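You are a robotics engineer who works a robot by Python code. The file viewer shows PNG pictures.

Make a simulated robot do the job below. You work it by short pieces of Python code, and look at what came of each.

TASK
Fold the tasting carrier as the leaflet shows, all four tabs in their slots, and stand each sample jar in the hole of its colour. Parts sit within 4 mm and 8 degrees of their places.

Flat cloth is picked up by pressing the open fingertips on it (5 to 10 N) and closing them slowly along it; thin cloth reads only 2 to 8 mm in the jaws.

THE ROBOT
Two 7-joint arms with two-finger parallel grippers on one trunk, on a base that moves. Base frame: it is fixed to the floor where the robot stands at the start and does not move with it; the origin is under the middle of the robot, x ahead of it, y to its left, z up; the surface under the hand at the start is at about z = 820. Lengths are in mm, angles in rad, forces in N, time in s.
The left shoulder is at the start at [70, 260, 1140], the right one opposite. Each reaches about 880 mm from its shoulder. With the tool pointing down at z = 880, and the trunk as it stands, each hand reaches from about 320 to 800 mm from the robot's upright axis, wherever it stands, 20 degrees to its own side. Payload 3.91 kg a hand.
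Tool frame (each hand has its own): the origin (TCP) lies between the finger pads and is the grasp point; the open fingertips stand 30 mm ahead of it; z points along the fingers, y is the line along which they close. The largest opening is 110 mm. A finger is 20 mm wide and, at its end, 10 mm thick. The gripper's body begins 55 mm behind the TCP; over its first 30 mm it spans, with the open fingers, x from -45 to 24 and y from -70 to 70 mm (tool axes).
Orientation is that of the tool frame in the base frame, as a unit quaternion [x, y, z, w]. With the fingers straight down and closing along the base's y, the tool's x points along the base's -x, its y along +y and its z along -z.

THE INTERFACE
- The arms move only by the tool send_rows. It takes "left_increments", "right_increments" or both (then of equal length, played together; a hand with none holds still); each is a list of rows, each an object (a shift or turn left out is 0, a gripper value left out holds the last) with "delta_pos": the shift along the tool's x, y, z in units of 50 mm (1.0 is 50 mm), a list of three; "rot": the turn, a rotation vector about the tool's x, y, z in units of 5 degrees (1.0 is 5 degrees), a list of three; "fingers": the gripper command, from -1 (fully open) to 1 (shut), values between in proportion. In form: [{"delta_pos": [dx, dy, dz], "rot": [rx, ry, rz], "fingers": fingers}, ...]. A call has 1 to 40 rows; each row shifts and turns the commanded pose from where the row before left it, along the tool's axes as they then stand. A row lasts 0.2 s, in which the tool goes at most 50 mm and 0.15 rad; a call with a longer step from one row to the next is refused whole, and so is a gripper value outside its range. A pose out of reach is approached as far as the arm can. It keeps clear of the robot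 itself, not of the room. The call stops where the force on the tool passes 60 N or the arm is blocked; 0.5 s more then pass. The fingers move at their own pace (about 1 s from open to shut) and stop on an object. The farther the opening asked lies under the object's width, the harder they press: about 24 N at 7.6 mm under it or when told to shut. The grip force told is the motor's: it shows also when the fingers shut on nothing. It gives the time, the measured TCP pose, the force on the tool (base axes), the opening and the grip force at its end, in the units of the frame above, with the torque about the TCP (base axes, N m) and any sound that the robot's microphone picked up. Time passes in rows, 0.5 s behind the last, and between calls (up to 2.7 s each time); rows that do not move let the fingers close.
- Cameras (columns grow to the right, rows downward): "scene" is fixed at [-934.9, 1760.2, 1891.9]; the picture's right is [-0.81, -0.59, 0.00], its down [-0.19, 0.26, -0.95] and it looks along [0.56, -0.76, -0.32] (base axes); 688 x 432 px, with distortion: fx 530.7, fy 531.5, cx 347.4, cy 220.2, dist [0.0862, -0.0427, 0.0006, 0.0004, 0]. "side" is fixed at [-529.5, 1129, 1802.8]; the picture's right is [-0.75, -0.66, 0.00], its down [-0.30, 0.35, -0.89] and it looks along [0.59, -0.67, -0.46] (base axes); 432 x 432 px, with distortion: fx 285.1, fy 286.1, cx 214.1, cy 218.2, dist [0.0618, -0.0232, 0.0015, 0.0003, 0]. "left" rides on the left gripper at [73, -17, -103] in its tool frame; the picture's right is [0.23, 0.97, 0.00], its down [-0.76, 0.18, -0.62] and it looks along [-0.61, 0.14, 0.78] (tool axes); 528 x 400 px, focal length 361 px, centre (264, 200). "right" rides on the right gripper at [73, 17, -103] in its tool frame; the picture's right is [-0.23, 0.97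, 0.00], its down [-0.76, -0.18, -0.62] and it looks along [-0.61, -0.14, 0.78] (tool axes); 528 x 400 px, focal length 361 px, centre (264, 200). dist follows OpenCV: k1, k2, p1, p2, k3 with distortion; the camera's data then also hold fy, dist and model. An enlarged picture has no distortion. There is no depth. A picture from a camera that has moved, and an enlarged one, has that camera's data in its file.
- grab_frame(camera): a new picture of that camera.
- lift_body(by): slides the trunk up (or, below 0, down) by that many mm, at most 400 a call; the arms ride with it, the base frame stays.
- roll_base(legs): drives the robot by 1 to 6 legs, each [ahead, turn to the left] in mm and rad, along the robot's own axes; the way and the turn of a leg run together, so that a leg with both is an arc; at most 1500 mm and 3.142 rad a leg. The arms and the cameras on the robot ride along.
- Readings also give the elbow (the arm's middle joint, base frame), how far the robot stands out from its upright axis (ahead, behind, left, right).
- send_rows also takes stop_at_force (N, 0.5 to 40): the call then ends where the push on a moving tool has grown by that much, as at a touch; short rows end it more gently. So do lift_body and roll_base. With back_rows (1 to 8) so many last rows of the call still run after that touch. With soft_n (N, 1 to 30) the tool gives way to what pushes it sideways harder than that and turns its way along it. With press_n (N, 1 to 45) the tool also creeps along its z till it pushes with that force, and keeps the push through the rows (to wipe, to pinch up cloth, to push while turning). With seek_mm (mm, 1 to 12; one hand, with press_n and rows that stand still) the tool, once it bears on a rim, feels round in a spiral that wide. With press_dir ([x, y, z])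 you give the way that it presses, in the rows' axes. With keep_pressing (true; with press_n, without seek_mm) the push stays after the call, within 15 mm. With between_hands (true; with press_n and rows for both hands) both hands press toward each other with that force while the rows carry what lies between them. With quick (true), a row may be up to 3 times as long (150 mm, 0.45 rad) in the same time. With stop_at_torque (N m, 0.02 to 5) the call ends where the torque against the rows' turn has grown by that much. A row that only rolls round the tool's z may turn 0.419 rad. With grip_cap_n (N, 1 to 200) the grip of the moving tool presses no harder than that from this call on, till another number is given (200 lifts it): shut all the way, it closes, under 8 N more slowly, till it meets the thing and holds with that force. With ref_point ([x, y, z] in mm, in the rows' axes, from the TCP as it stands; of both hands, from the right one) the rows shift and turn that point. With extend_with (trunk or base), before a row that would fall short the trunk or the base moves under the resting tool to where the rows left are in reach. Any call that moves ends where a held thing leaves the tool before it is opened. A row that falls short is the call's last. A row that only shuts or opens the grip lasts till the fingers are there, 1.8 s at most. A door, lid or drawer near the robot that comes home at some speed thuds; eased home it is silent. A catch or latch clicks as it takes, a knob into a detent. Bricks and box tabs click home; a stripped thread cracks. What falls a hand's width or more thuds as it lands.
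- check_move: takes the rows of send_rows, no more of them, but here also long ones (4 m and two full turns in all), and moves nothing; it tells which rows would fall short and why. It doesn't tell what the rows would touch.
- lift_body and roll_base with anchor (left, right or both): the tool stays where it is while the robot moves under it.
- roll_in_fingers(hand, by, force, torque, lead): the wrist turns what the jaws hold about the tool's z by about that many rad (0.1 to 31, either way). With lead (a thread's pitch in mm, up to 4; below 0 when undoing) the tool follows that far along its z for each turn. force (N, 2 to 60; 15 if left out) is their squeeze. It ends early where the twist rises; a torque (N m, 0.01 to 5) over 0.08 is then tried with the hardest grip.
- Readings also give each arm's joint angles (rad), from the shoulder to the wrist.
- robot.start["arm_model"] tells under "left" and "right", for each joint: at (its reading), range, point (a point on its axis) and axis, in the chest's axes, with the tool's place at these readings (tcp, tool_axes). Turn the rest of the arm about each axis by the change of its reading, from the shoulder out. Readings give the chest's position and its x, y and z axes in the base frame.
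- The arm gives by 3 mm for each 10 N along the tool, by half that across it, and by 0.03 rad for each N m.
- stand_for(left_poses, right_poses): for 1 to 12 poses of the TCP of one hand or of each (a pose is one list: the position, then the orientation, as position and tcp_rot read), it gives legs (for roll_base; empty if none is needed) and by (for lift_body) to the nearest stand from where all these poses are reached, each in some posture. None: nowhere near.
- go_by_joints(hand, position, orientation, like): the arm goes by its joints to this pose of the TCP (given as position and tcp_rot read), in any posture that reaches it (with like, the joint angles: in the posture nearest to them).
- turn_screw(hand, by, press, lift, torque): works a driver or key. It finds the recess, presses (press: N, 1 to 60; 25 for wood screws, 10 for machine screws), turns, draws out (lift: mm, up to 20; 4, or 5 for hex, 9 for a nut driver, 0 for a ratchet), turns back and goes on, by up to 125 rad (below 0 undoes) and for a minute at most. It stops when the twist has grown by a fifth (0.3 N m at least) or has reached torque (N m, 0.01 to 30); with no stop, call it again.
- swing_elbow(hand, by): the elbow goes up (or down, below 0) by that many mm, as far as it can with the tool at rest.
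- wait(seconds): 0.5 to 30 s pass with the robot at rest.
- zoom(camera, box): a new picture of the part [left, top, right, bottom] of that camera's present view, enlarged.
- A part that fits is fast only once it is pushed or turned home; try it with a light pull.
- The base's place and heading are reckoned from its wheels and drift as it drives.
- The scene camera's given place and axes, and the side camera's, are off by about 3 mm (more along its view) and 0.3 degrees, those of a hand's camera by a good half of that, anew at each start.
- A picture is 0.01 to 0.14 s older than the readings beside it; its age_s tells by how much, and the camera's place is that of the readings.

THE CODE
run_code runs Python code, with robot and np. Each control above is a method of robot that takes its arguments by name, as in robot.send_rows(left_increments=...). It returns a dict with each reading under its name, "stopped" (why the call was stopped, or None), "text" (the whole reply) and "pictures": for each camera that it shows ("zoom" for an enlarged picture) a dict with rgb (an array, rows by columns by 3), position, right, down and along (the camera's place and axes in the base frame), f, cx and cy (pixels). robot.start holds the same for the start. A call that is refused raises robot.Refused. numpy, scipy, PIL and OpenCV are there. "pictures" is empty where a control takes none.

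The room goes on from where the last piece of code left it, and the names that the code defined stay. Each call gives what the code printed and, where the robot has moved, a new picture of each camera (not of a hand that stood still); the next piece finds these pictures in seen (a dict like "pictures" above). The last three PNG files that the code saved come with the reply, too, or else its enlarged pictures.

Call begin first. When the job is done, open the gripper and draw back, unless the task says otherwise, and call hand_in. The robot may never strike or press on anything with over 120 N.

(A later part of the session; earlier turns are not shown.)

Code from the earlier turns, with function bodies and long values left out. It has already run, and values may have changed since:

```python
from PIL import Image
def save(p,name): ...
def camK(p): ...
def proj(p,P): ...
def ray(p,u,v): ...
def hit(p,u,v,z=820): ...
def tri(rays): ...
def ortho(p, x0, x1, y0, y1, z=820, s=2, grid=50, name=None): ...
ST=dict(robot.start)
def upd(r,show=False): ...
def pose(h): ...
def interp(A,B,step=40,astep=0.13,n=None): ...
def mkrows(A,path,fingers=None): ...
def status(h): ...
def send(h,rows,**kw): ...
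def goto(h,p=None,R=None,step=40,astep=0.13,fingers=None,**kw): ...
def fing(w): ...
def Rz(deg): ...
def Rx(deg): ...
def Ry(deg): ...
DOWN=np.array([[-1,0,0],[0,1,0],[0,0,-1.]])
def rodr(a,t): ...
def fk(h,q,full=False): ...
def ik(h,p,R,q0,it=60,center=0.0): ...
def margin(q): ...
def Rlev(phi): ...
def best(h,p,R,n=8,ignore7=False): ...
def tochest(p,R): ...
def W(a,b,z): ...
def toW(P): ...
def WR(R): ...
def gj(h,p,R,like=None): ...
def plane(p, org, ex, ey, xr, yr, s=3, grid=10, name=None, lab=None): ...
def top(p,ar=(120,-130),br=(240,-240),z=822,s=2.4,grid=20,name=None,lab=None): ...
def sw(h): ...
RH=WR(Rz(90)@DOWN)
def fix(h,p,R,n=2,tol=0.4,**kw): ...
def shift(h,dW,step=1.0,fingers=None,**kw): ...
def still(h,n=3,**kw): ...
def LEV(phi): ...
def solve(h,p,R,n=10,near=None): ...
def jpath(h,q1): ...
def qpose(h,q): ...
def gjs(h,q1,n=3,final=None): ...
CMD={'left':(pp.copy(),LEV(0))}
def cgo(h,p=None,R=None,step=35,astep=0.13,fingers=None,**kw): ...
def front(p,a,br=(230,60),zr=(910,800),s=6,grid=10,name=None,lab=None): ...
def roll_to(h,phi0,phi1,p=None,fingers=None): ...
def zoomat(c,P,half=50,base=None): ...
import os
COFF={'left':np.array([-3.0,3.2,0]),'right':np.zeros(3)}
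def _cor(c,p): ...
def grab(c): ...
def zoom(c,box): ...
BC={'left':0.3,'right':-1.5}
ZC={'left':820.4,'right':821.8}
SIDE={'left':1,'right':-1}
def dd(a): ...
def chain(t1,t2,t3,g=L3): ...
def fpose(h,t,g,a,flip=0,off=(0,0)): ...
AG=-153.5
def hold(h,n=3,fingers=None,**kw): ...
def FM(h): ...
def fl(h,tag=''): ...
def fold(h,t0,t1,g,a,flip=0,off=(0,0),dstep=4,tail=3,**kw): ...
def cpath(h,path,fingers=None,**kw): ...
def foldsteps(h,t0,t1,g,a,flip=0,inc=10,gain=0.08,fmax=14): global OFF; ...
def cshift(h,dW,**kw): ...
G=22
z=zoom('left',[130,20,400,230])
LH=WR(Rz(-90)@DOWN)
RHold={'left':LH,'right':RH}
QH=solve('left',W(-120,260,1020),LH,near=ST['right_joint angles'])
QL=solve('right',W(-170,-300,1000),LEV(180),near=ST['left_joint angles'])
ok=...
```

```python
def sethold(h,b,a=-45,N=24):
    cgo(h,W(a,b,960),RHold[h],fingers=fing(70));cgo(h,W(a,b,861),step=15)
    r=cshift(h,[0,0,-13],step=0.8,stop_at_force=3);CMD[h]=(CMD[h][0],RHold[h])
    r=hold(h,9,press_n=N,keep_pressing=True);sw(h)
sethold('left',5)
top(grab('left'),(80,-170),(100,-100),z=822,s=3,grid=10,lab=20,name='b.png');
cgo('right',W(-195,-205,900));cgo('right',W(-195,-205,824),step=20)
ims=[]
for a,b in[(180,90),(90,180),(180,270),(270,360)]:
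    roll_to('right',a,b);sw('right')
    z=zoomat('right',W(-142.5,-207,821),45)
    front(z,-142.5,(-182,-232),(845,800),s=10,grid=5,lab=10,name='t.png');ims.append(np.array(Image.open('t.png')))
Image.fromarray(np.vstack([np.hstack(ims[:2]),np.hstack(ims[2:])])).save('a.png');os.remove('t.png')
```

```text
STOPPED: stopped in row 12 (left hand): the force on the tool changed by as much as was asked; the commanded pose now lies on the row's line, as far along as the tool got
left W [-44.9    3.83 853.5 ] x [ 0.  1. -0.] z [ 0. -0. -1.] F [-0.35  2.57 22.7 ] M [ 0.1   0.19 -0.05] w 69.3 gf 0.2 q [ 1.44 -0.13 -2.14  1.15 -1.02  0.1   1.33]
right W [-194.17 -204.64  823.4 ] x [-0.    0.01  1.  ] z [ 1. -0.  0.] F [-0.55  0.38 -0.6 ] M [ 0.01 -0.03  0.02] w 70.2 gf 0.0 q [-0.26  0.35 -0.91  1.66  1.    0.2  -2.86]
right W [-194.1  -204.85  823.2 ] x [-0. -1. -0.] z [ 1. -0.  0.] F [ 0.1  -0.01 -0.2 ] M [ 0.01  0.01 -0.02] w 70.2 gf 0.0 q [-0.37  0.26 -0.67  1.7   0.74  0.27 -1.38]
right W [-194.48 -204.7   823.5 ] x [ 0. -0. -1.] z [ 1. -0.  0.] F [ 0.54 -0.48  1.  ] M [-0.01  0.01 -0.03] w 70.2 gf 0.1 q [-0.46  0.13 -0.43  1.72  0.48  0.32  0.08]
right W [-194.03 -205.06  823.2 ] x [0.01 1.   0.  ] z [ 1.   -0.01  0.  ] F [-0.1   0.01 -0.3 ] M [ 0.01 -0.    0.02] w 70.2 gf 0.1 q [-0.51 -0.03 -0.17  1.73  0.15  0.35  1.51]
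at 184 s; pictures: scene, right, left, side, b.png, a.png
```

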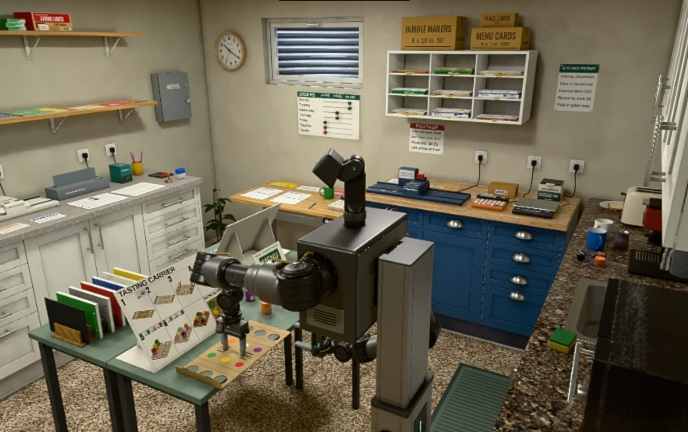

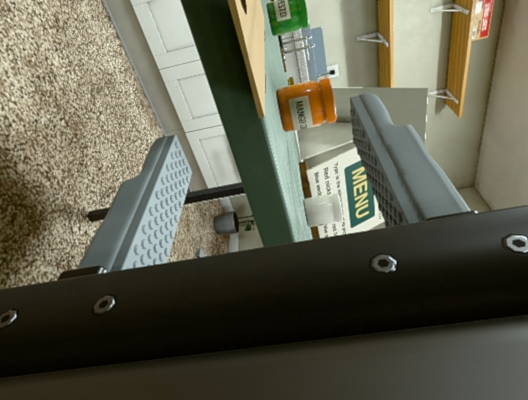

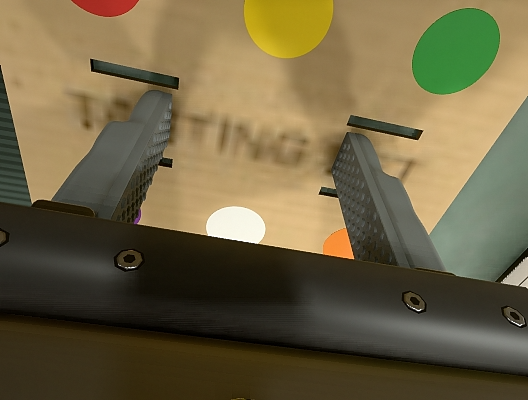

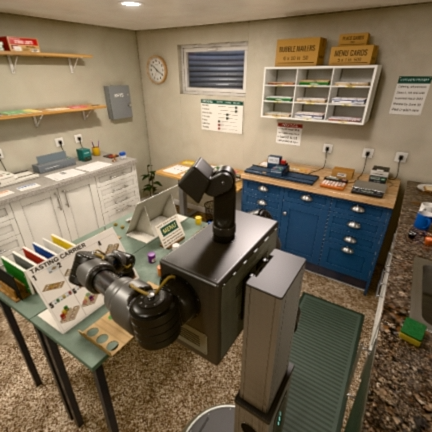

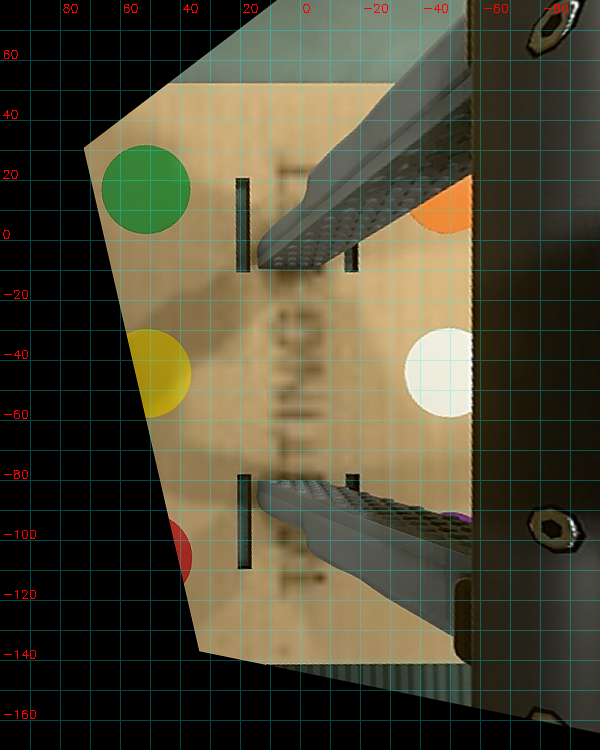

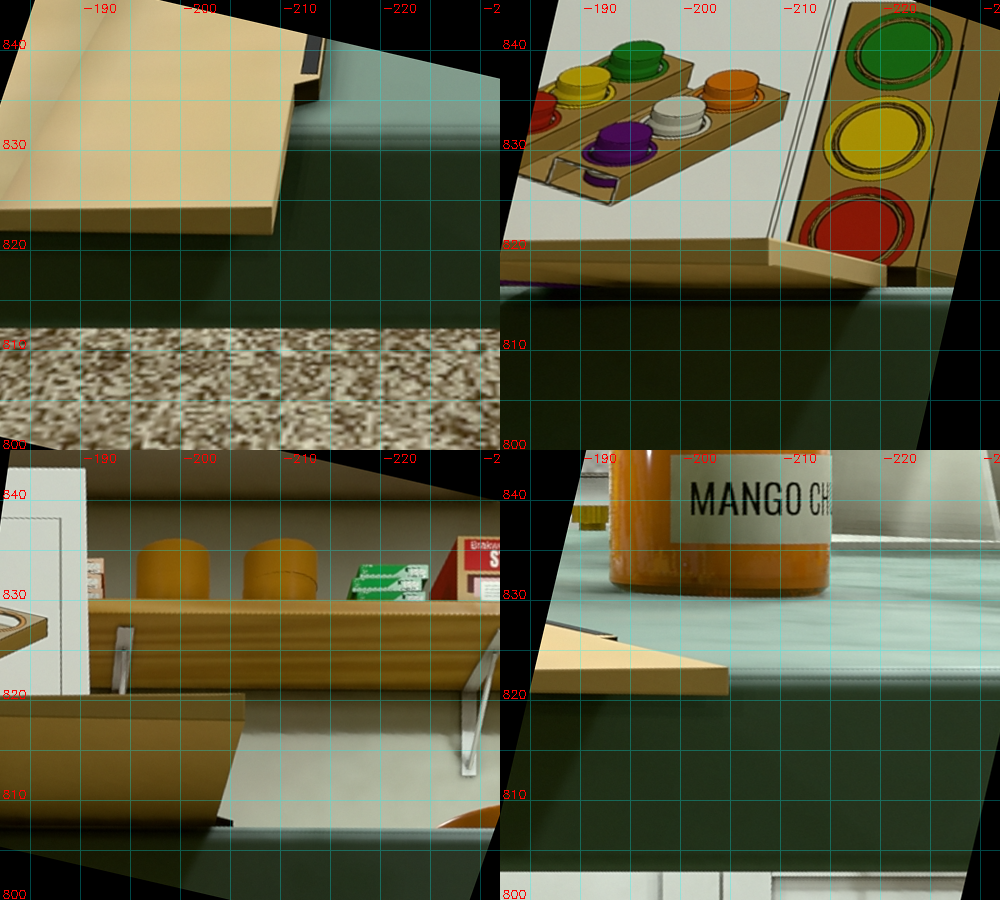

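```python
COFF['right']=np.array([-1.3,-1.1,0]);BC['right']=0.0;ZC['right']=821.0
G=22;AG=-153;OFF=np.array([0.,0.4])
p,R=fpose('right',(0,0,0),G,-192,-180,OFF)
cgo('right',p,R,fingers=fing(22));hold('right',3)
r=cgo('right',fpose('right',(0,0,0),G,AG,-180,OFF)[0],step=3,stop_at_force=4);fl('right')
if not r['stopped']:
    hold('right',2,fing(9));hold('right',4,1);fl('right','shut')
    T=foldsteps('right',(0,0,0),(0,0,123),G,AG,-180,inc=12.5)
save(zoom('right',[130,20,400,230]),'a.png')
```

```text
p [-152.2 -201.1  822.1] F [-0.2 -1.5 -0.1] M [0.   0.03 0.06] w 22.5 gf 0.2 | other F [-1.1  1.8 23. ]
shut p [-152.3 -201.4  822.1] F [0.4 0.9 0.3] M [ 0.06 -0.01  0.  ] w 2.1 gf 24.0 | other F [-0.7  2.3 22.7]
[ 0.  0. 12.] off [0.  0.4] p [-152.2 -202.2  825.9] F [ 1.3 -2.4  1.8] M [ 0.12 -0.04 -0.03] w 2.1 gf 24.1 | other F [-0.3  2.2 23.1]
[ 0.  0. 25.] off [0.1 0.5] p [-152.7 -200.7  831.4] F [0.3 0.8 0.9] M [ 0.12 -0.02 -0.02] w 2.1 gf 24.0 | other F [-0.1  1.4 22.6]
[ 0.  0. 37.] off [0.1 0.5] p [-152.5 -198.   834.9] F [-0.9 -1.2  1.1] M [ 0.12 -0.1  -0.08] w 2.1 gf 23.9 | other F [-0.3  2.1 22.9]
[ 0.  0. 49.] off [0.1 0.5] p [-152.1 -194.7  838.6] F [ 0.3 -2.1  0.7] M [ 0.06 -0.2  -0.1 ] w 2.1 gf 23.9 | other F [-0.5  2.8 22.2]
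[ 0.  0. 62.] off [0.1 0.5] p [-151.2 -190.2  841.3] F [-1.1 -1.5  0.7] M [ 0.07 -0.26  0.04] w 2.1 gf 24.1 | other F [ 0.2  2.  22.2]
[ 0.  0. 74.] off [0.1 0.5] p [-151.8 -186.3  842.2] F [0.4 2.3 0.7] M [ 0.14 -0.19  0.05] w 2.1 gf 23.8 | other F [-0.3  1.5 23.1]
[ 0.  0. 86.] off [0.1 0.5] p [-152.2 -182.7  843.3] F [-0.5  2.2  1. ] M [ 0.14 -0.29  0.02] w 2.1 gf 24.3 | other F [ 0.1  1.6 22.6]
[ 0.  0. 98.] off [0.1 0.5] p [-153.  -177.3  842.8] F [0.9 1.3 0.8] M [ 0.11 -0.16  0.19] w 2.1 gf 24.1 | other F [-0.8 -0.7 24.9]
[  0.   0. 111.] off [0.1 0.5] p [-151.6 -173.2  842.6] F [0.8 2.7 1.2] M [ 0.13 -0.09  0.19] w 2.1 gf 24.6 | other F [-1.4 -0.7 25.3]
[  0.   0. 123.] off [-0.   0.5] p [-153.1 -169.3  840.1] F [1.3 3.6 0.8] M [ 0.14 -0.06  0.21] w 2.1 gf 24.1 | other F [-1.   0.4 25.2]
at 208 s; pictures: scene, right, side, a.png
```

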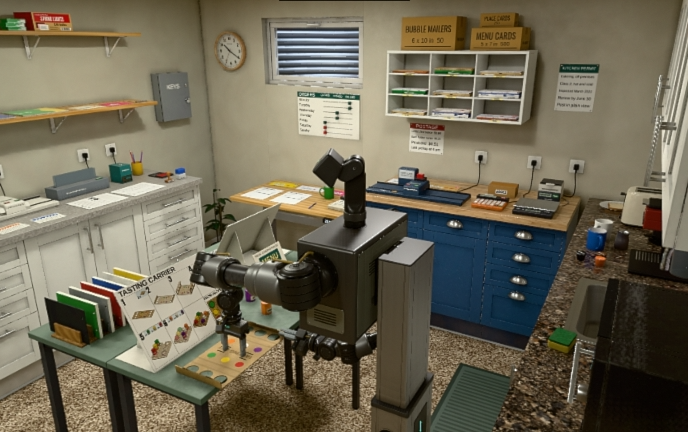

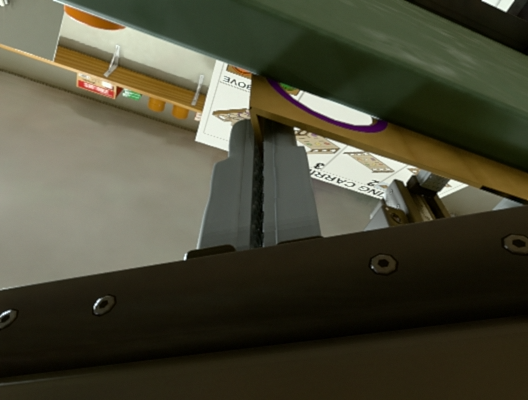

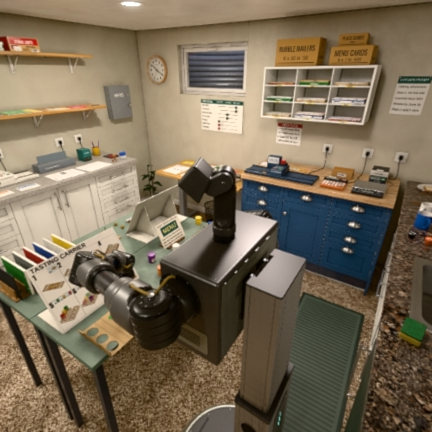

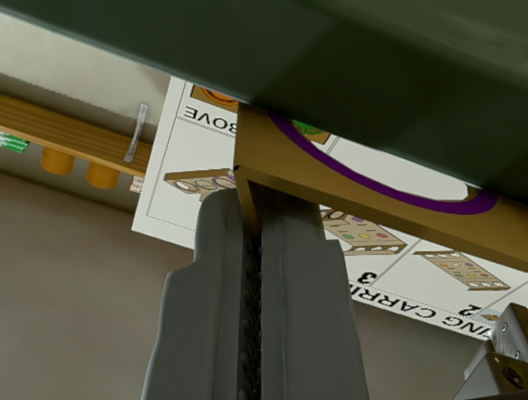

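```python
T=foldsteps('right',(0,0,123),(0,0,90),G,AG,-180,inc=17)
T=foldsteps('right',(0,0,90),(0,60,90),G,AG,-180,inc=10)
z=zoom('right',[100,0,430,250]);front(z,-142,(-60,-190),(910,800),s=6,name='b.png');
```

```text
[  0.   0. 106.] off [-0.2  0.6] p [-152.4 -175.2  843.3] F [ 0.9  2.5 -0.2] M [ 0.12 -0.08  0.08] w 2.1 gf 23.9 | other F [-0.8  0.1 24.8]
[ 0.  0. 90.] off [-0.3  0.6] p [-152.5 -180.   842.7] F [2.3 3.  0.4] M [ 0.06 -0.09  0.07] w 2.1 gf 23.7 | other F [-1.9  0.5 25.6]
[ 0. 10. 90.] off [-0.4  0.6] p [-152.3 -175.6  853.2] F [ 1.2  1.9 -0.6] M [0.03 0.06 0.05] w 2.1 gf 24.4 | other F [-1.7 -0.1 23.9]
[ 0. 20. 90.] off [-0.4  0.6] p [-153.6 -169.2  863.4] F [ 1.3 -1.5 -0.7] M [-0.01  0.14  0.  ] w 2.1 gf 24.1 | other F [-2.   0.2 24.5]
[ 0. 30. 90.] off [-0.4  0.6] p [-152.1 -162.5  873.2] F [ 0.2 -4.5  1.8] M [-0.07  0.14 -0.04] w 2.1 gf 24.3 | other F [-1.4  0.8 25. ]
[ 0. 40. 90.] off [-0.1  0.7] p [-152.7 -154.5  880.5] F [-0.  -6.2  2.6] M [-0.12  0.08  0.04] w 2.1 gf 23.8 | other F [-0.4  1.3 24.7]
[ 0. 50. 90.] off [0.4 0.9] p [-152.9 -144.2  887.1] F [-1.7 -4.4  2.7] M [-0.11 -0.01  0.08] w 2.1 gf 24.2 | other F [-0.9  1.  25.3]
[ 0. 60. 90.] off [0.8 1.1] p [-152.  -132.   890.1] F [-2.6 -3.8  1.8] M [-0.04  0.02  0.04] w 2.1 gf 24.1 | other F [-1.3  0.7 24.7]
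at 221 s; pictures: scene, right, side, b.png
```

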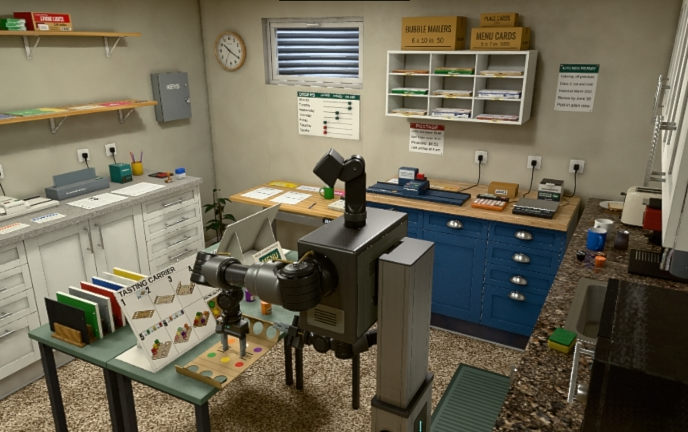

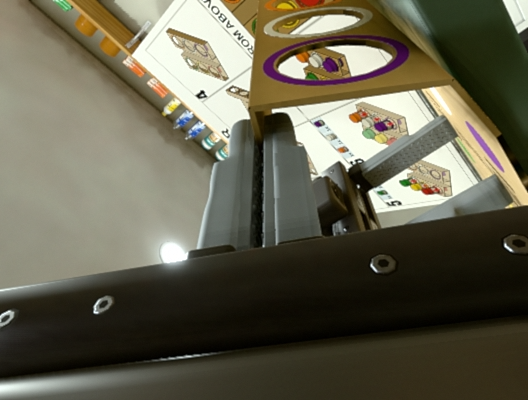

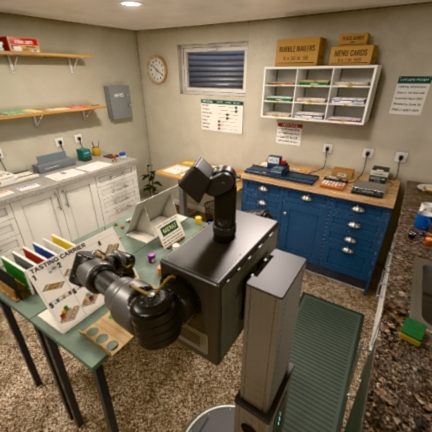

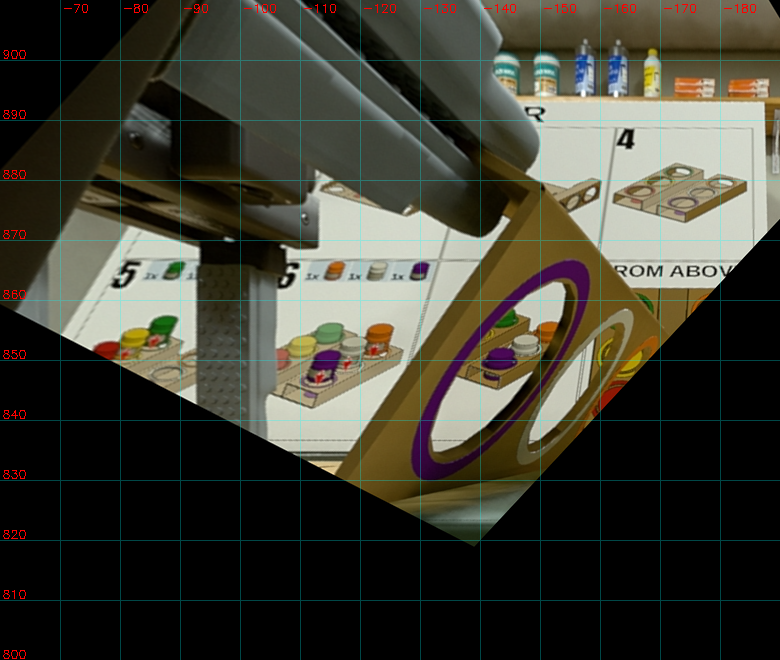

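```python
OFF=np.array([0.4,0.6])
r=fold('right',(2,60,90),(6,64,90),G,AG,-180,off=OFF,dstep=2);fl('right')
T=foldsteps('right',(6,64,90),(6,121,90),G,AG,-180,inc=10,gain=0.03)
z=zoom('right',[100,0,430,250]);front(z,-142,(-30,-160),(910,800),s=6,name='b.png');
```

```text
p [-153.5 -119.   893.1] F [ 1.  -1.6  1.8] M [-0.06  0.01 -0.02] w 2.1 gf 23.9 | other F [-0.7  0.4 25.6]
[ 6. 74. 90.] off [0.4 0.6] p [-152.4 -106.4  893. ] F [-1.1 -1.4  2.2] M [-0.04  0.02  0.02] w 2.1 gf 24.2 | other F [-0.8  0.6 25.6]
[ 6. 83. 90.] off [0.4 0.6] p [-153.1  -95.8  889.8] F [-2.3 -2.2  1. ] M [-0.06  0.04 -0.02] w 2.1 gf 24.2 | other F [-0.1  0.6 24.4]
[ 6. 92. 90.] off [0.4 0.6] p [-153.7  -84.9  885.7] F [-3.8 -1.   0.2] M [-0.06 -0.    0.  ] w 2.1 gf 24.2 | other F [-0.2  0.2 23.4]
[  6. 102.  90.] off [0.4 0.6] p [-153.5  -74.6  879.9] F [-0.5 -0.1  0.8] M [-0.01  0.    0.02] w 2.1 gf 24.0 | other F [-0.9  0.2 24.9]
[  6. 112.  90.] off [0.4 0.6] p [-152.   -67.7  871.8] F [-1.   0.   1.9] M [-0.04 -0.09 -0.05] w 2.1 gf 24.2 | other F [-0.6  0.9 24.8]
[  6. 121.  90.] off [0.4 0.6] p [-153.5  -60.5  863.5] F [-1.3  1.3  1.9] M [-0.05 -0.05 -0.08] w 2.1 gf 24.4 | other F [-0.   1.3 24.3]
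at 232 s; pictures: scene, right, side, b.png
```

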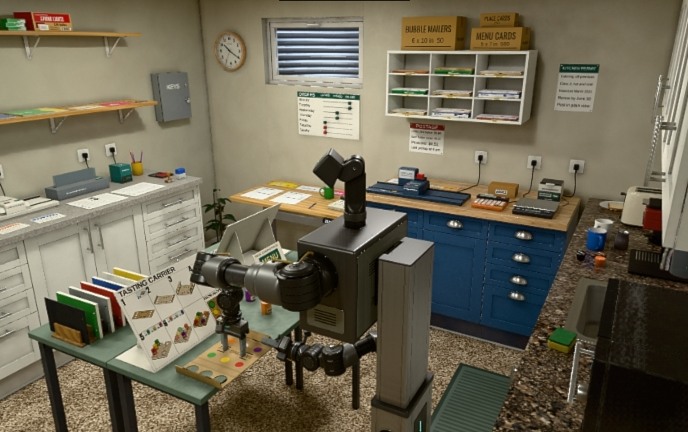

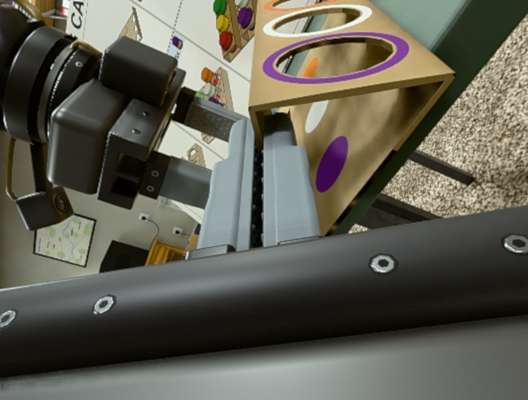

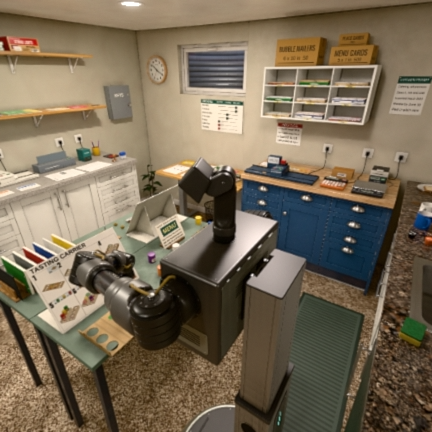

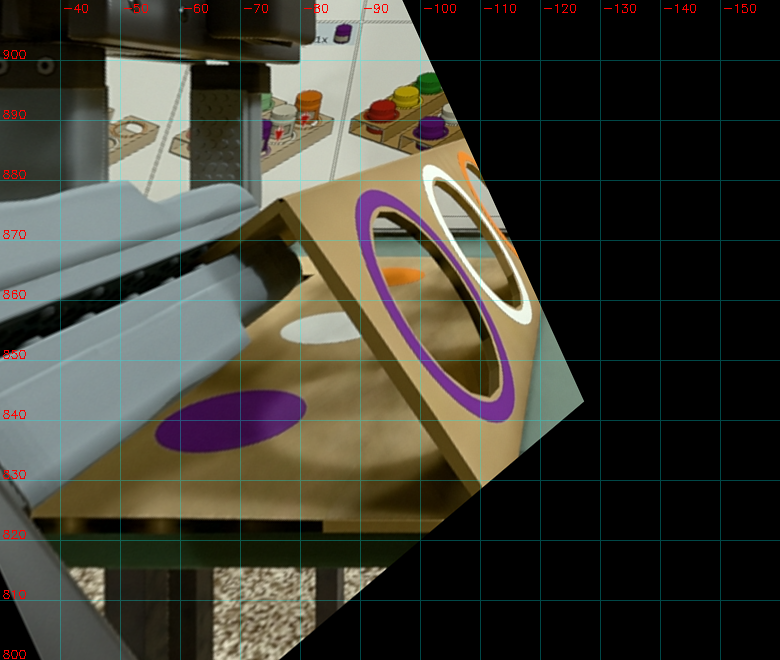

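```python
OFF=np.array([0.,0.6])
T=foldsteps('right',(6,121,90),(2,88,88),G,AG,-180,inc=17,gain=0.03)
hold('right',4,fing(20));cshift('right',[-42,0,0],step=8)
roll_to('right',182,90,fingers=fing(100));cgo('right',W(-200,-105,860));sw('right')
z=zoom('right',[100,0,430,250]);front(z,-142,(-40,-170),(910,800),s=6,name='b.png');
```

```text
[  4. 104.  89.] off [0.  0.6] p [-153.   -74.4  879.2] F [-1.7  0.7  1.3] M [-0.02 -0.07  0.01] w 2.1 gf 23.8 | other F [-1.6  0.  24.8]
[ 2. 88. 88.] off [0.  0.6] p [-152.2  -93.8  887.3] F [-0.9 -0.2  3.1] M [-0.06 -0.02  0.01] w 2.1 gf 23.8 | other F [-0.3  0.6 24.5]
  > right hand out of reach, approached as far as the arm can: row 7 (row 7: joint 5, 7 at its end (1 is at the shoulder); short by 2.0 mm and 0.07 rad)
right W [-198.03 -104.59  856.3 ] x [-0.01 -0.06  1.  ] z [1.   0.   0.01] F [-0.54 -0.23  0.1 ] M [ 0.03 -0.02 -0.01] w 100.1 gf 0.1 q [-0.04  0.24 -1.36  1.64  1.37  0.03 -2.91]
at 243 s; pictures: scene, right, side, b.png
```

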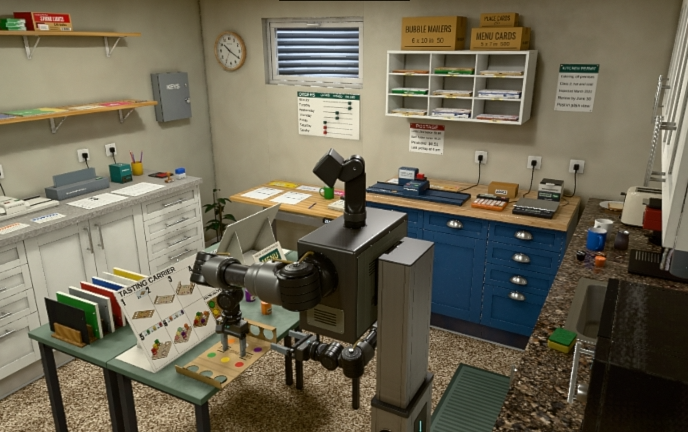

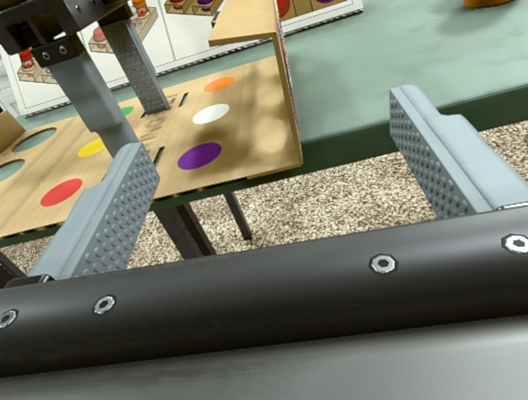

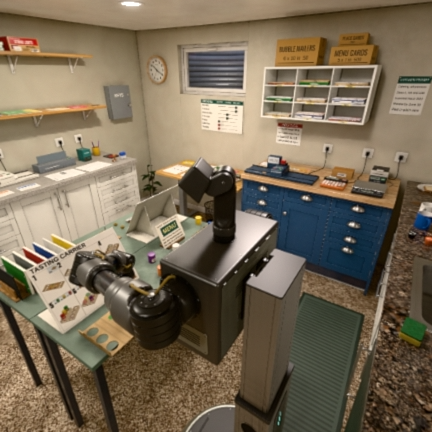

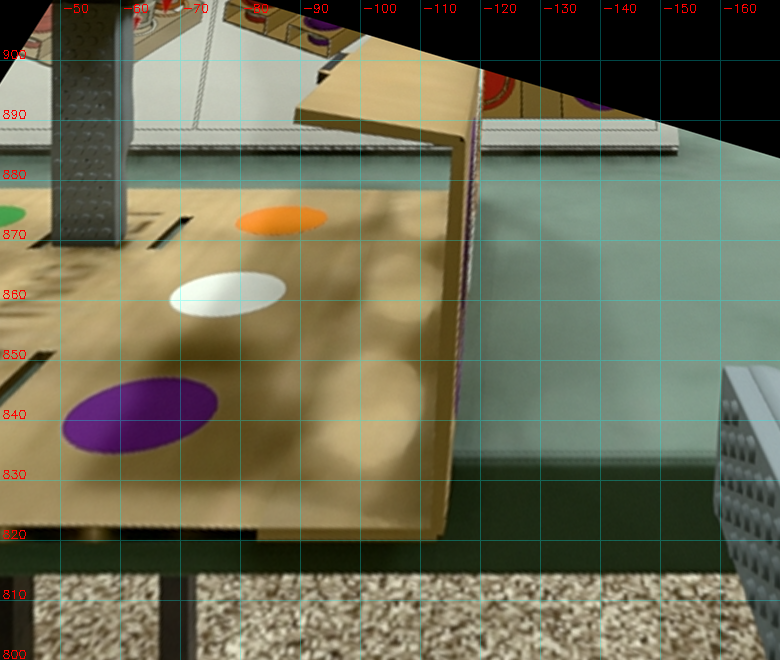

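```python
def margins(h,p,R,rot=0,dz=0,dx=0,dy=0,q0=None):
    pc,Rc=tochest(p,R);pc=Rz(-rot)@(pc-np.array([dx,dy,dz]));Rc=Rz(-rot)@Rc
    q,e=ik(h,pc,Rc,q0,center=0.1,it=80);return (round(margin(q),2) if e<3e-3 else None),q
for rot in(0,-12,-24):
  for dz in(0,-50,60):
    out=[]
    for flip,q7 in((-180,-2.5),(0,0.2)):
        p,R=fpose('left',(90,90,90),16,AG,flip)
        out.append(margins('left',p,R,rot,dz,q0=[-0.1,0,-1,1.5,1,0.1,q7]))
    hm=margins('right',W(-45,-5,853),RH,rot,dz,q0=[1.35,-0.09,-1.92,1.08,-1.18,-0.04,1.21])
    print(rot,dz,out[0][0],out[1][0],out[1][1],'hold',hm[0])
```

```text
0 0 0.12 0.31 [-0.14 -0.09 -0.92  1.39  0.92  0.24  0.05] hold 0.28
0 -50 None 0.34 [-0.16 -0.06 -0.94  1.61  0.92  0.12 -0.09] hold 0.3
0 60 0.28 0.24 [-0.09 -0.16 -0.86  1.06  0.94  0.4   0.24] hold 0.24
-12 0 0.07 0.33 [-0.24 -0.07 -0.75  1.5   0.96  0.28  0.03] hold None
-12 -50 None 0.35 [-0.26 -0.05 -0.79  1.71  0.96  0.18 -0.12] hold None
-12 60 0.24 0.27 [-0.18 -0.13 -0.7   1.19  0.98  0.42  0.23] hold None
-24 0 0.05 0.33 [-0.34 -0.07 -0.6   1.6   1.    0.32  0.04] hold None
-24 -50 None 0.35 [-0.37 -0.05 -0.64  1.81  1.    0.23 -0.11] hold None
-24 60 0.21 0.28 [-0.28 -0.12 -0.54  1.29  1.02  0.45  0.24] hold None
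at 243 s; pictures: none, as the robot has not moved
```

```python
cgo('right',W(-200,-260,900),LEV(110));roll_to('right',110,180,fingers=fing(70));cgo('right',W(-170,-300,1000));sw('right')
cshift('left',[0,0,22],step=5)
CMD['left']=(pose('left')[0],LH)
cgo('left',W(-60,20,980));cgo('left',W(-120,260,1020));sw('left')
def lift(by):
    r=upd(robot.lift_body(by=by))
    for h in CMD: CMD[h]=(CMD[h][0]+np.array([0,0,by]),CMD[h][1])
lift(50);sw('left');sw('right')
Qlev=np.array([-0.41,0.59,-0.55,2.34,0.77,-0.23,-1.47]);Qhold=np.array([1.87,0.64,-2.09,2.09,-1.16,0.04,1.39])
def swap(tolevel):
    o='right' if tolevel=='left' else 'left';s=SIDE[tolevel];dz=ST['chest position'][2]-1299
    P=(W(-170,300*s,1000+dz),LEV(0 if s>0 else 180))
    if not gjs(tolevel,Qlev,6,P): return False
    CMD[tolevel]=P;sw(tolevel)
    P=(W(-120,-260*s,1020+dz),RHold[o])
    if not gjs(o,Qhold,6,P): return False
    CMD[o]=P;sw(o);return True
print(ST['chest position'],swap('left'))
```

```text
right W [-170.05 -308.58  983.3 ] x [-0.   -1.   -0.06] z [ 1. -0.  0.] F [-0.2   0.03  0.2 ] M [-0.01  0.01 -0.02] w 70.0 gf 0.1 q [-0.21  0.79 -0.95  2.27  1.12 -0.18 -1.33]
left W [-122.19  259.69 1020.8 ] x [ 0.  1. -0.] z [ 0. -0. -1.] F [ 0.66  0.41 -1.  ] M [-0.01 -0.01 -0.01] w 69.2 gf 0.0 q [ 1.84  0.65 -2.04  2.1  -1.2   0.04  1.39]
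left W [-121.33  261.49 1069.9 ] x [ 0.  1. -0.] z [ 0. -0. -1.] F [ 0.81 -0.01  0.2 ] M [ 0.    0.01 -0.01] w 69.2 gf 0.1 q [ 1.83  0.65 -2.04  2.09 -1.2   0.03  1.39]
right W [-168.33 -308.51 1031.9 ] x [-0.   -1.   -0.06] z [ 1. -0. -0.] F [-0.18  0.13  0.2 ] M [-0.03 -0.01  0.02] w 70.0 gf 0.0 q [-0.21  0.79 -0.95  2.27  1.12 -0.18 -1.33]
left W [-169.71  298.9  1051.  ] x [0. 1. 0.] z [ 1. -0. -0.] F [-0.48 -0.54 -0.4 ] M [-0.01  0.02  0.  ] w 69.2 gf 0.1 q [-0.41  0.61 -0.55  2.33  0.75 -0.23 -1.44]
right W [-120.75 -260.32 1070.8 ] x [ 0.   -1.   -0.01] z [-0.    0.01 -1.  ] F [-0.54 -0.23  0.6 ] M [-0.05 -0.01  0.  ] w 70.0 gf 0.0 q [ 1.85  0.65 -2.06  2.1  -1.18  0.04  1.4 ]
[-142.4, 586.7, 1349.8] True
at 271 s; pictures: scene, right, left, side
```

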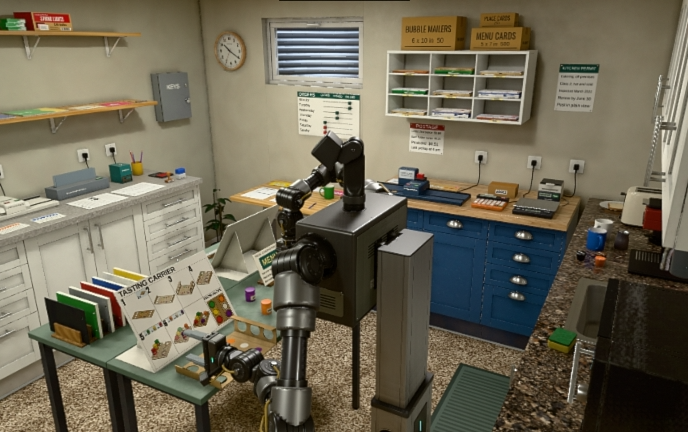

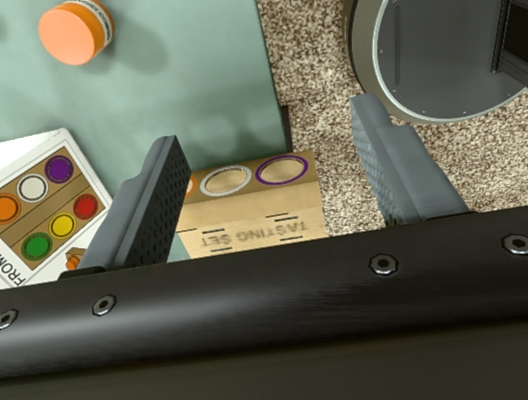

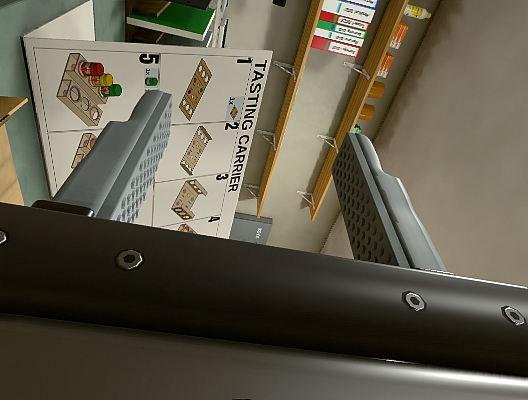

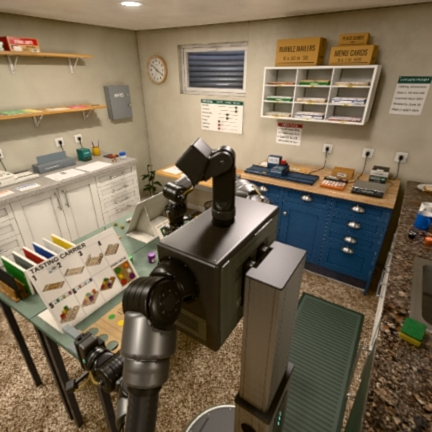

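```python
def cpath(h,path,fingers=None,**kw):
    rows=mkrows(CMD[h],path,fingers);r=None
    for row in rows:
        if np.abs(row['delta_pos']).max()<1e-9: row['delta_pos']=[0,0,0]
        if np.abs(row['rot']).max()<1e-7: row['rot']=[0,0,0]
    for i in range(0,len(rows),40):
        r=upd(robot.send_rows(**{h+'_increments':rows[i:i+40]},**kw))
        for l in r['text'].split('\n'):
            if ': [' not in l and not l.startswith(('clock','left_gr','right_gr','stopped')) and 'still pressing' not in l: print('  >',l)
            elif 'sound' in l or 'hear' in l: print('  >',l)
        if 'out of reach' in r['text'] and not r.get('stopped'): r['stopped']='short'
        if r.get('stopped'):
            CMD[h]=pose(h);return r
        CMD[h]=path[min(i+40,len(rows))-1]
    return r
def sethold(h,b,a=-45,N=24,w=36):
    cgo(h,W(a,b,975),RHold[h],fingers=fing(w));cgo(h,W(a,b,861),step=15);sw(h)
    r=cshift(h,[0,0,-13],step=0.8,stop_at_force=3);CMD[h]=(CMD[h][0],RHold[h])
    r=hold(h,9,press_n=N,keep_pressing=True);sw(h)
sethold('right',-6)
top(grab('right'),(80,-170),(100,-100),z=822.5,s=3,grid=10,lab=20,name='a.png');
cgo('left',W(-195,181,900));cgo('left',W(-195,181,836),step=20);roll_to('left',0,90);sw('left')
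z=zoom('left',[130,20,400,230]);front(z,-141.5,(220,110),(870,800),s=8,name='b.png');
```

```text
right W [-45.82  -5.84 860.9 ] x [ 0. -1. -0.] z [-0.  0. -1.] F [-0.09  0.82  0.4 ] M [-0.   -0.02  0.02] w 36.2 gf 0.0 q [ 1.36 -0.15 -2.17  1.04 -0.97  0.09  1.29]
STOPPED: stopped in row 15 (right hand): the force on the tool changed by as much as was asked; the commanded pose now lies on the row's line, as far along as the tool got
right W [-45.14  -5.32 853.1 ] x [ 0. -1.  0.] z [ 0.  0. -1.] F [ 0.52 -1.38 23.2 ] M [-0.11  0.13  0.03] w 36.2 gf 0.1 q [ 1.34 -0.16 -2.18  1.   -0.97  0.09  1.27]
left W [-194.8   182.73  835.5 ] x [-0. -0.  1.] z [ 1. -0.  0.] F [-0.    0.71  0.4 ] M [ 0.    0.01 -0.03] w 69.2 gf 0.1 q [-0.21  0.28 -0.95  1.46  1.02  0.27 -2.77]
at 287 s; pictures: scene, right, left, side, a.png, b.png
```

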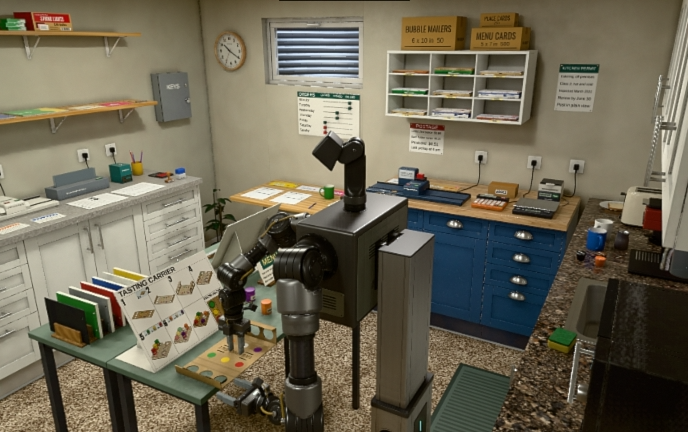

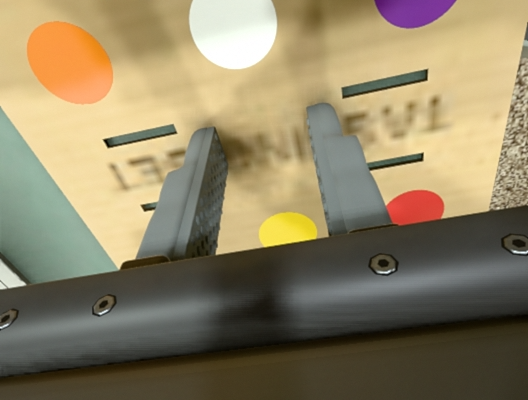

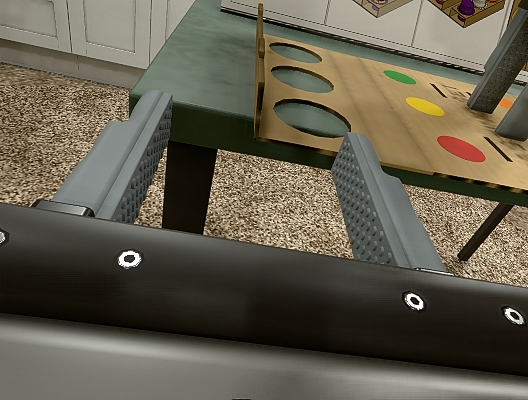

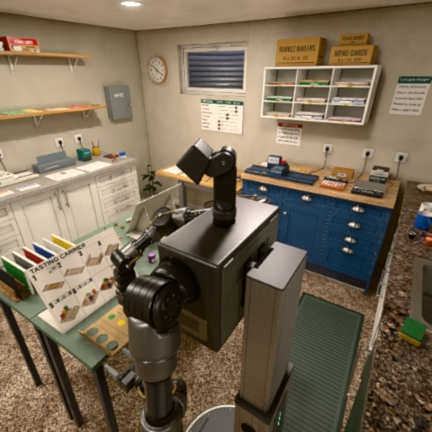

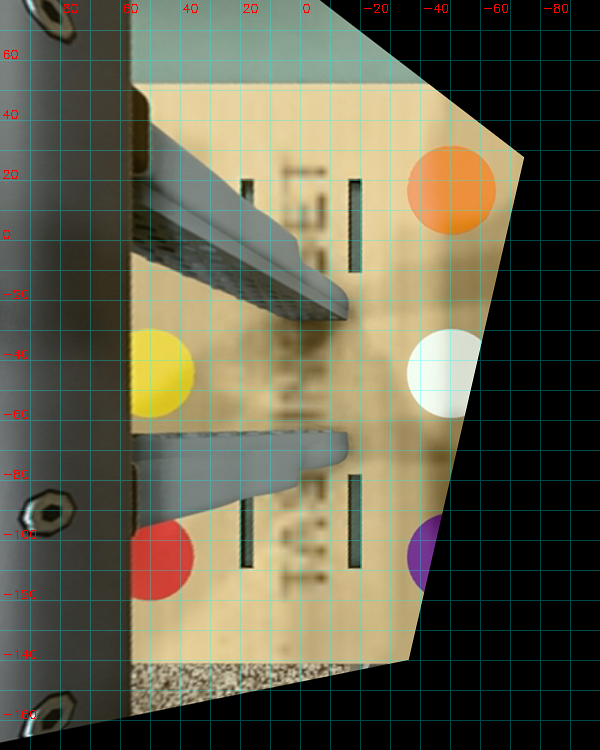

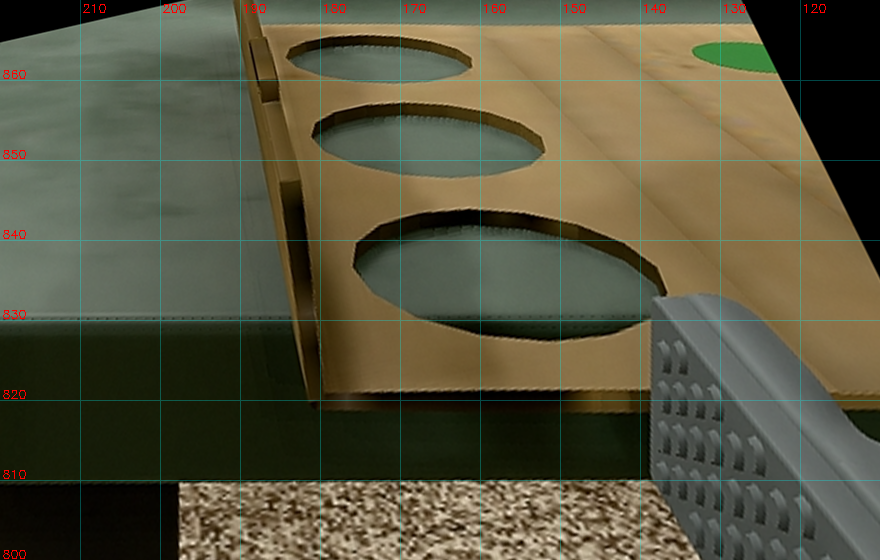

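```python
G=15;AG=-152.5;OFF=np.array([0.6,0.3])
roll_to('left',90,-96,fingers=fing(16))
p,R=fpose('left',(0,0,84),G,-190,-180,OFF);cgo('left',p,R)
r=cgo('left',fpose('left',(0,0,84),G,AG,-180,OFF)[0],step=3,stop_at_force=4);fl('left')
if not r['stopped']:
    hold('left',2,fing(8));hold('left',4,1);fl('left','shut')
    save(zoom('left',[180,60,340,180]),'a.png')
    T=foldsteps('left',(0,0,84),(2,60,88),G,AG,-180,inc=10,gain=0.04)
    z=zoom('left',[100,0,430,250]);front(z,-141.5,(190,60),(910,800),s=6,name='b.png');
```

```text
p [-154.1  182.5  835. ] F [ 0.5 -0.8  0.2] M [0.01 0.01 0.  ] w 16.4 gf 0.0 | other F [ 0.2 -0.7 22. ]
shut p [-152.9  181.3  834.7] F [-0.7 -1.5  0.8] M [-0.06 -0.01  0.03] w 2.1 gf 24.4 | other F [-0.2  0.2 22.3]
[ 0. 10. 85.] off [0.6 0.3] p [-153.2  179.   847.7] F [-1.1 -1.7  0.6] M [-0.06 -0.11  0.01] w 2.1 gf 23.7 | other F [ 0.6 -1.2 22.9]
[ 1. 20. 85.] off [0.6 0.3] p [-152.8  173.4  859.2] F [-0.3  1.4  0.1] M [ 0.01 -0.09 -0.03] w 2.1 gf 24.6 | other F [ 0.3 -0.3 22.2]
[ 1. 30. 86.] off [0.6 0.3] p [-153.2  166.6  869.1] F [-1.2  4.8  1.6] M [ 0.07 -0.14 -0.03] w 2.1 gf 24.1 | other F [ 0.3 -0.6 22.6]
[ 1. 40. 87.] off [0.8 0.4] p [-152.9  158.4  878.9] F [-1.9  5.1  3. ] M [ 0.05 -0.13 -0.01] w 2.1 gf 24.0 | other F [ 0.2 -2.  22.1]
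[ 2. 50. 87.] off [1.  0.5] p [-153.4  147.7  883.9] F [0.9 3.  2.6] M [0.06 0.03 0.18] w 2.1 gf 24.0 | other F [ 0.1 -2.1 22.7]
[ 2. 60. 88.] off [1.1 0.6] p [-154.2  134.6  888.2] F [-0.8  3.1  3.1] M [ 0.08 -0.1  -0.02] w 2.1 gf 24.3 | other F [ 0.9 -2.2 21.6]
at 306 s; pictures: scene, left, side, a.png, b.png
```

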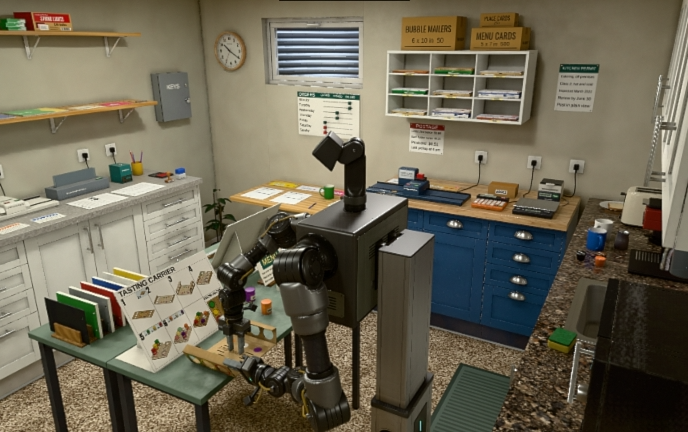

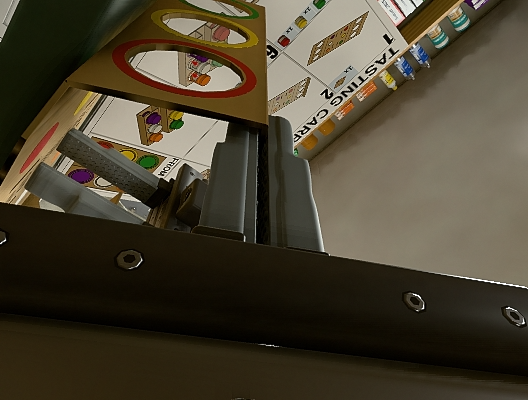

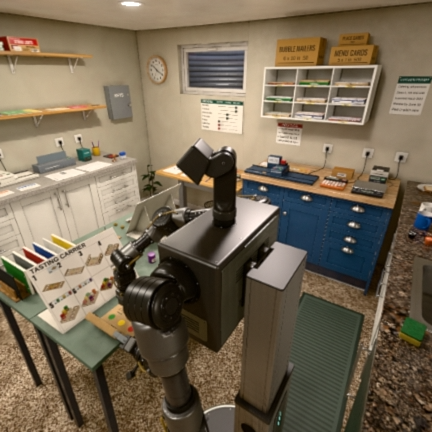

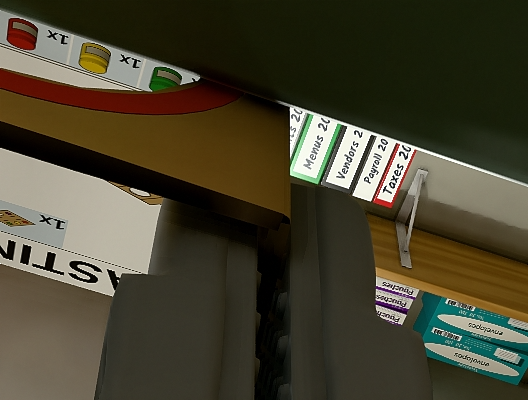

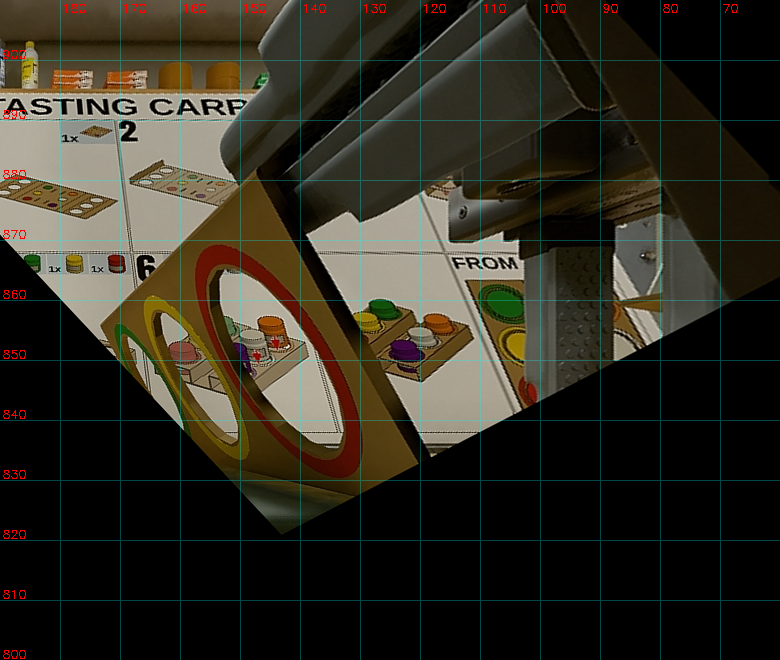

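```python
OFF=np.array([0.8,0.4])
T=foldsteps('left',(2,60,88),(4,122,88),G,AG,-180,inc=12.5,gain=0.03)
z=zoom('left',[100,0,430,250]);front(z,-141.5,(160,30),(910,800),s=6,name='b.png');
T=foldsteps('left',T,(3,90,88),G,AG,-180,inc=17,gain=0.03)
# check that the last fold is in reach
path=[fpose('left',(t,90,90),G,AG,-180,OFF) for t in np.arange(6,91,3)]
print(robot.check_move(left_increments=mkrows(CMD['left'],path))['text']);sw('left')
```

```text
[ 2. 72. 88.] off [0.9 0.5] p [-153.3  118.8  889.5] F [-1.5  0.6  2. ] M [0.01 0.04 0.05] w 2.1 gf 23.7 | other F [-0.1 -0.7 21.8]
[ 3. 85. 88.] off [0.9 0.5] p [-152.8  104.   890.1] F [0.2 0.5 2.2] M [ 0.02 -0.03  0.  ] w 2.1 gf 24.7 | other F [ 0.1 -1.7 22.9]
[ 3. 97. 88.] off [0.9 0.5] p [-153.3   88.5  884.8] F [-0.8  0.1  1.2] M [ 0.02 -0.04 -0.06] w 2.1 gf 23.9 | other F [ 0.1 -1.5 22.4]
[  4. 110.  88.] off [0.9 0.5] p [-152.7   76.7  877.2] F [0.7 0.  1.8] M [ 0.02 -0.05  0.03] w 2.1 gf 24.0 | other F [ 0.2 -0.8 22.8]
[  4. 122.  88.] off [0.9 0.5] p [-152.9   63.8  868.7] F [-0.9 -0.2  2.7] M [-0.01  0.03 -0.02] w 2.1 gf 23.8 | other F [-0.  -0.9 21.8]
[  4. 106.  88.] off [0.9 0.5] p [-153.   79.  880.] F [-0.1 -1.   3.9] M [ 0.05  0.05 -0.01] w 2.1 gf 23.8 | other F [ 0.5 -0.9 23.1]
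[ 3. 90. 88.] off [0.9 0.6] p [-151.2   97.6  888.1] F [ 0.6 -0.1  2.7] M [ 0.02 -0.03 -0.02] w 2.1 gf 23.6 | other F [ 0.3 -1.5 23.2]
every row is in reach
left W [-151.25   97.63  888.1 ] x [0.   1.   0.01] z [ 1. -0.  0.] F [ 0.59 -0.08  2.7 ] M [ 0.02 -0.03 -0.02] w 2.1 gf 23.6 q [-0.24  0.05 -0.75  1.6   0.75  0.22 -1.56]
at 320 s; pictures: scene, left, side, b.png
```

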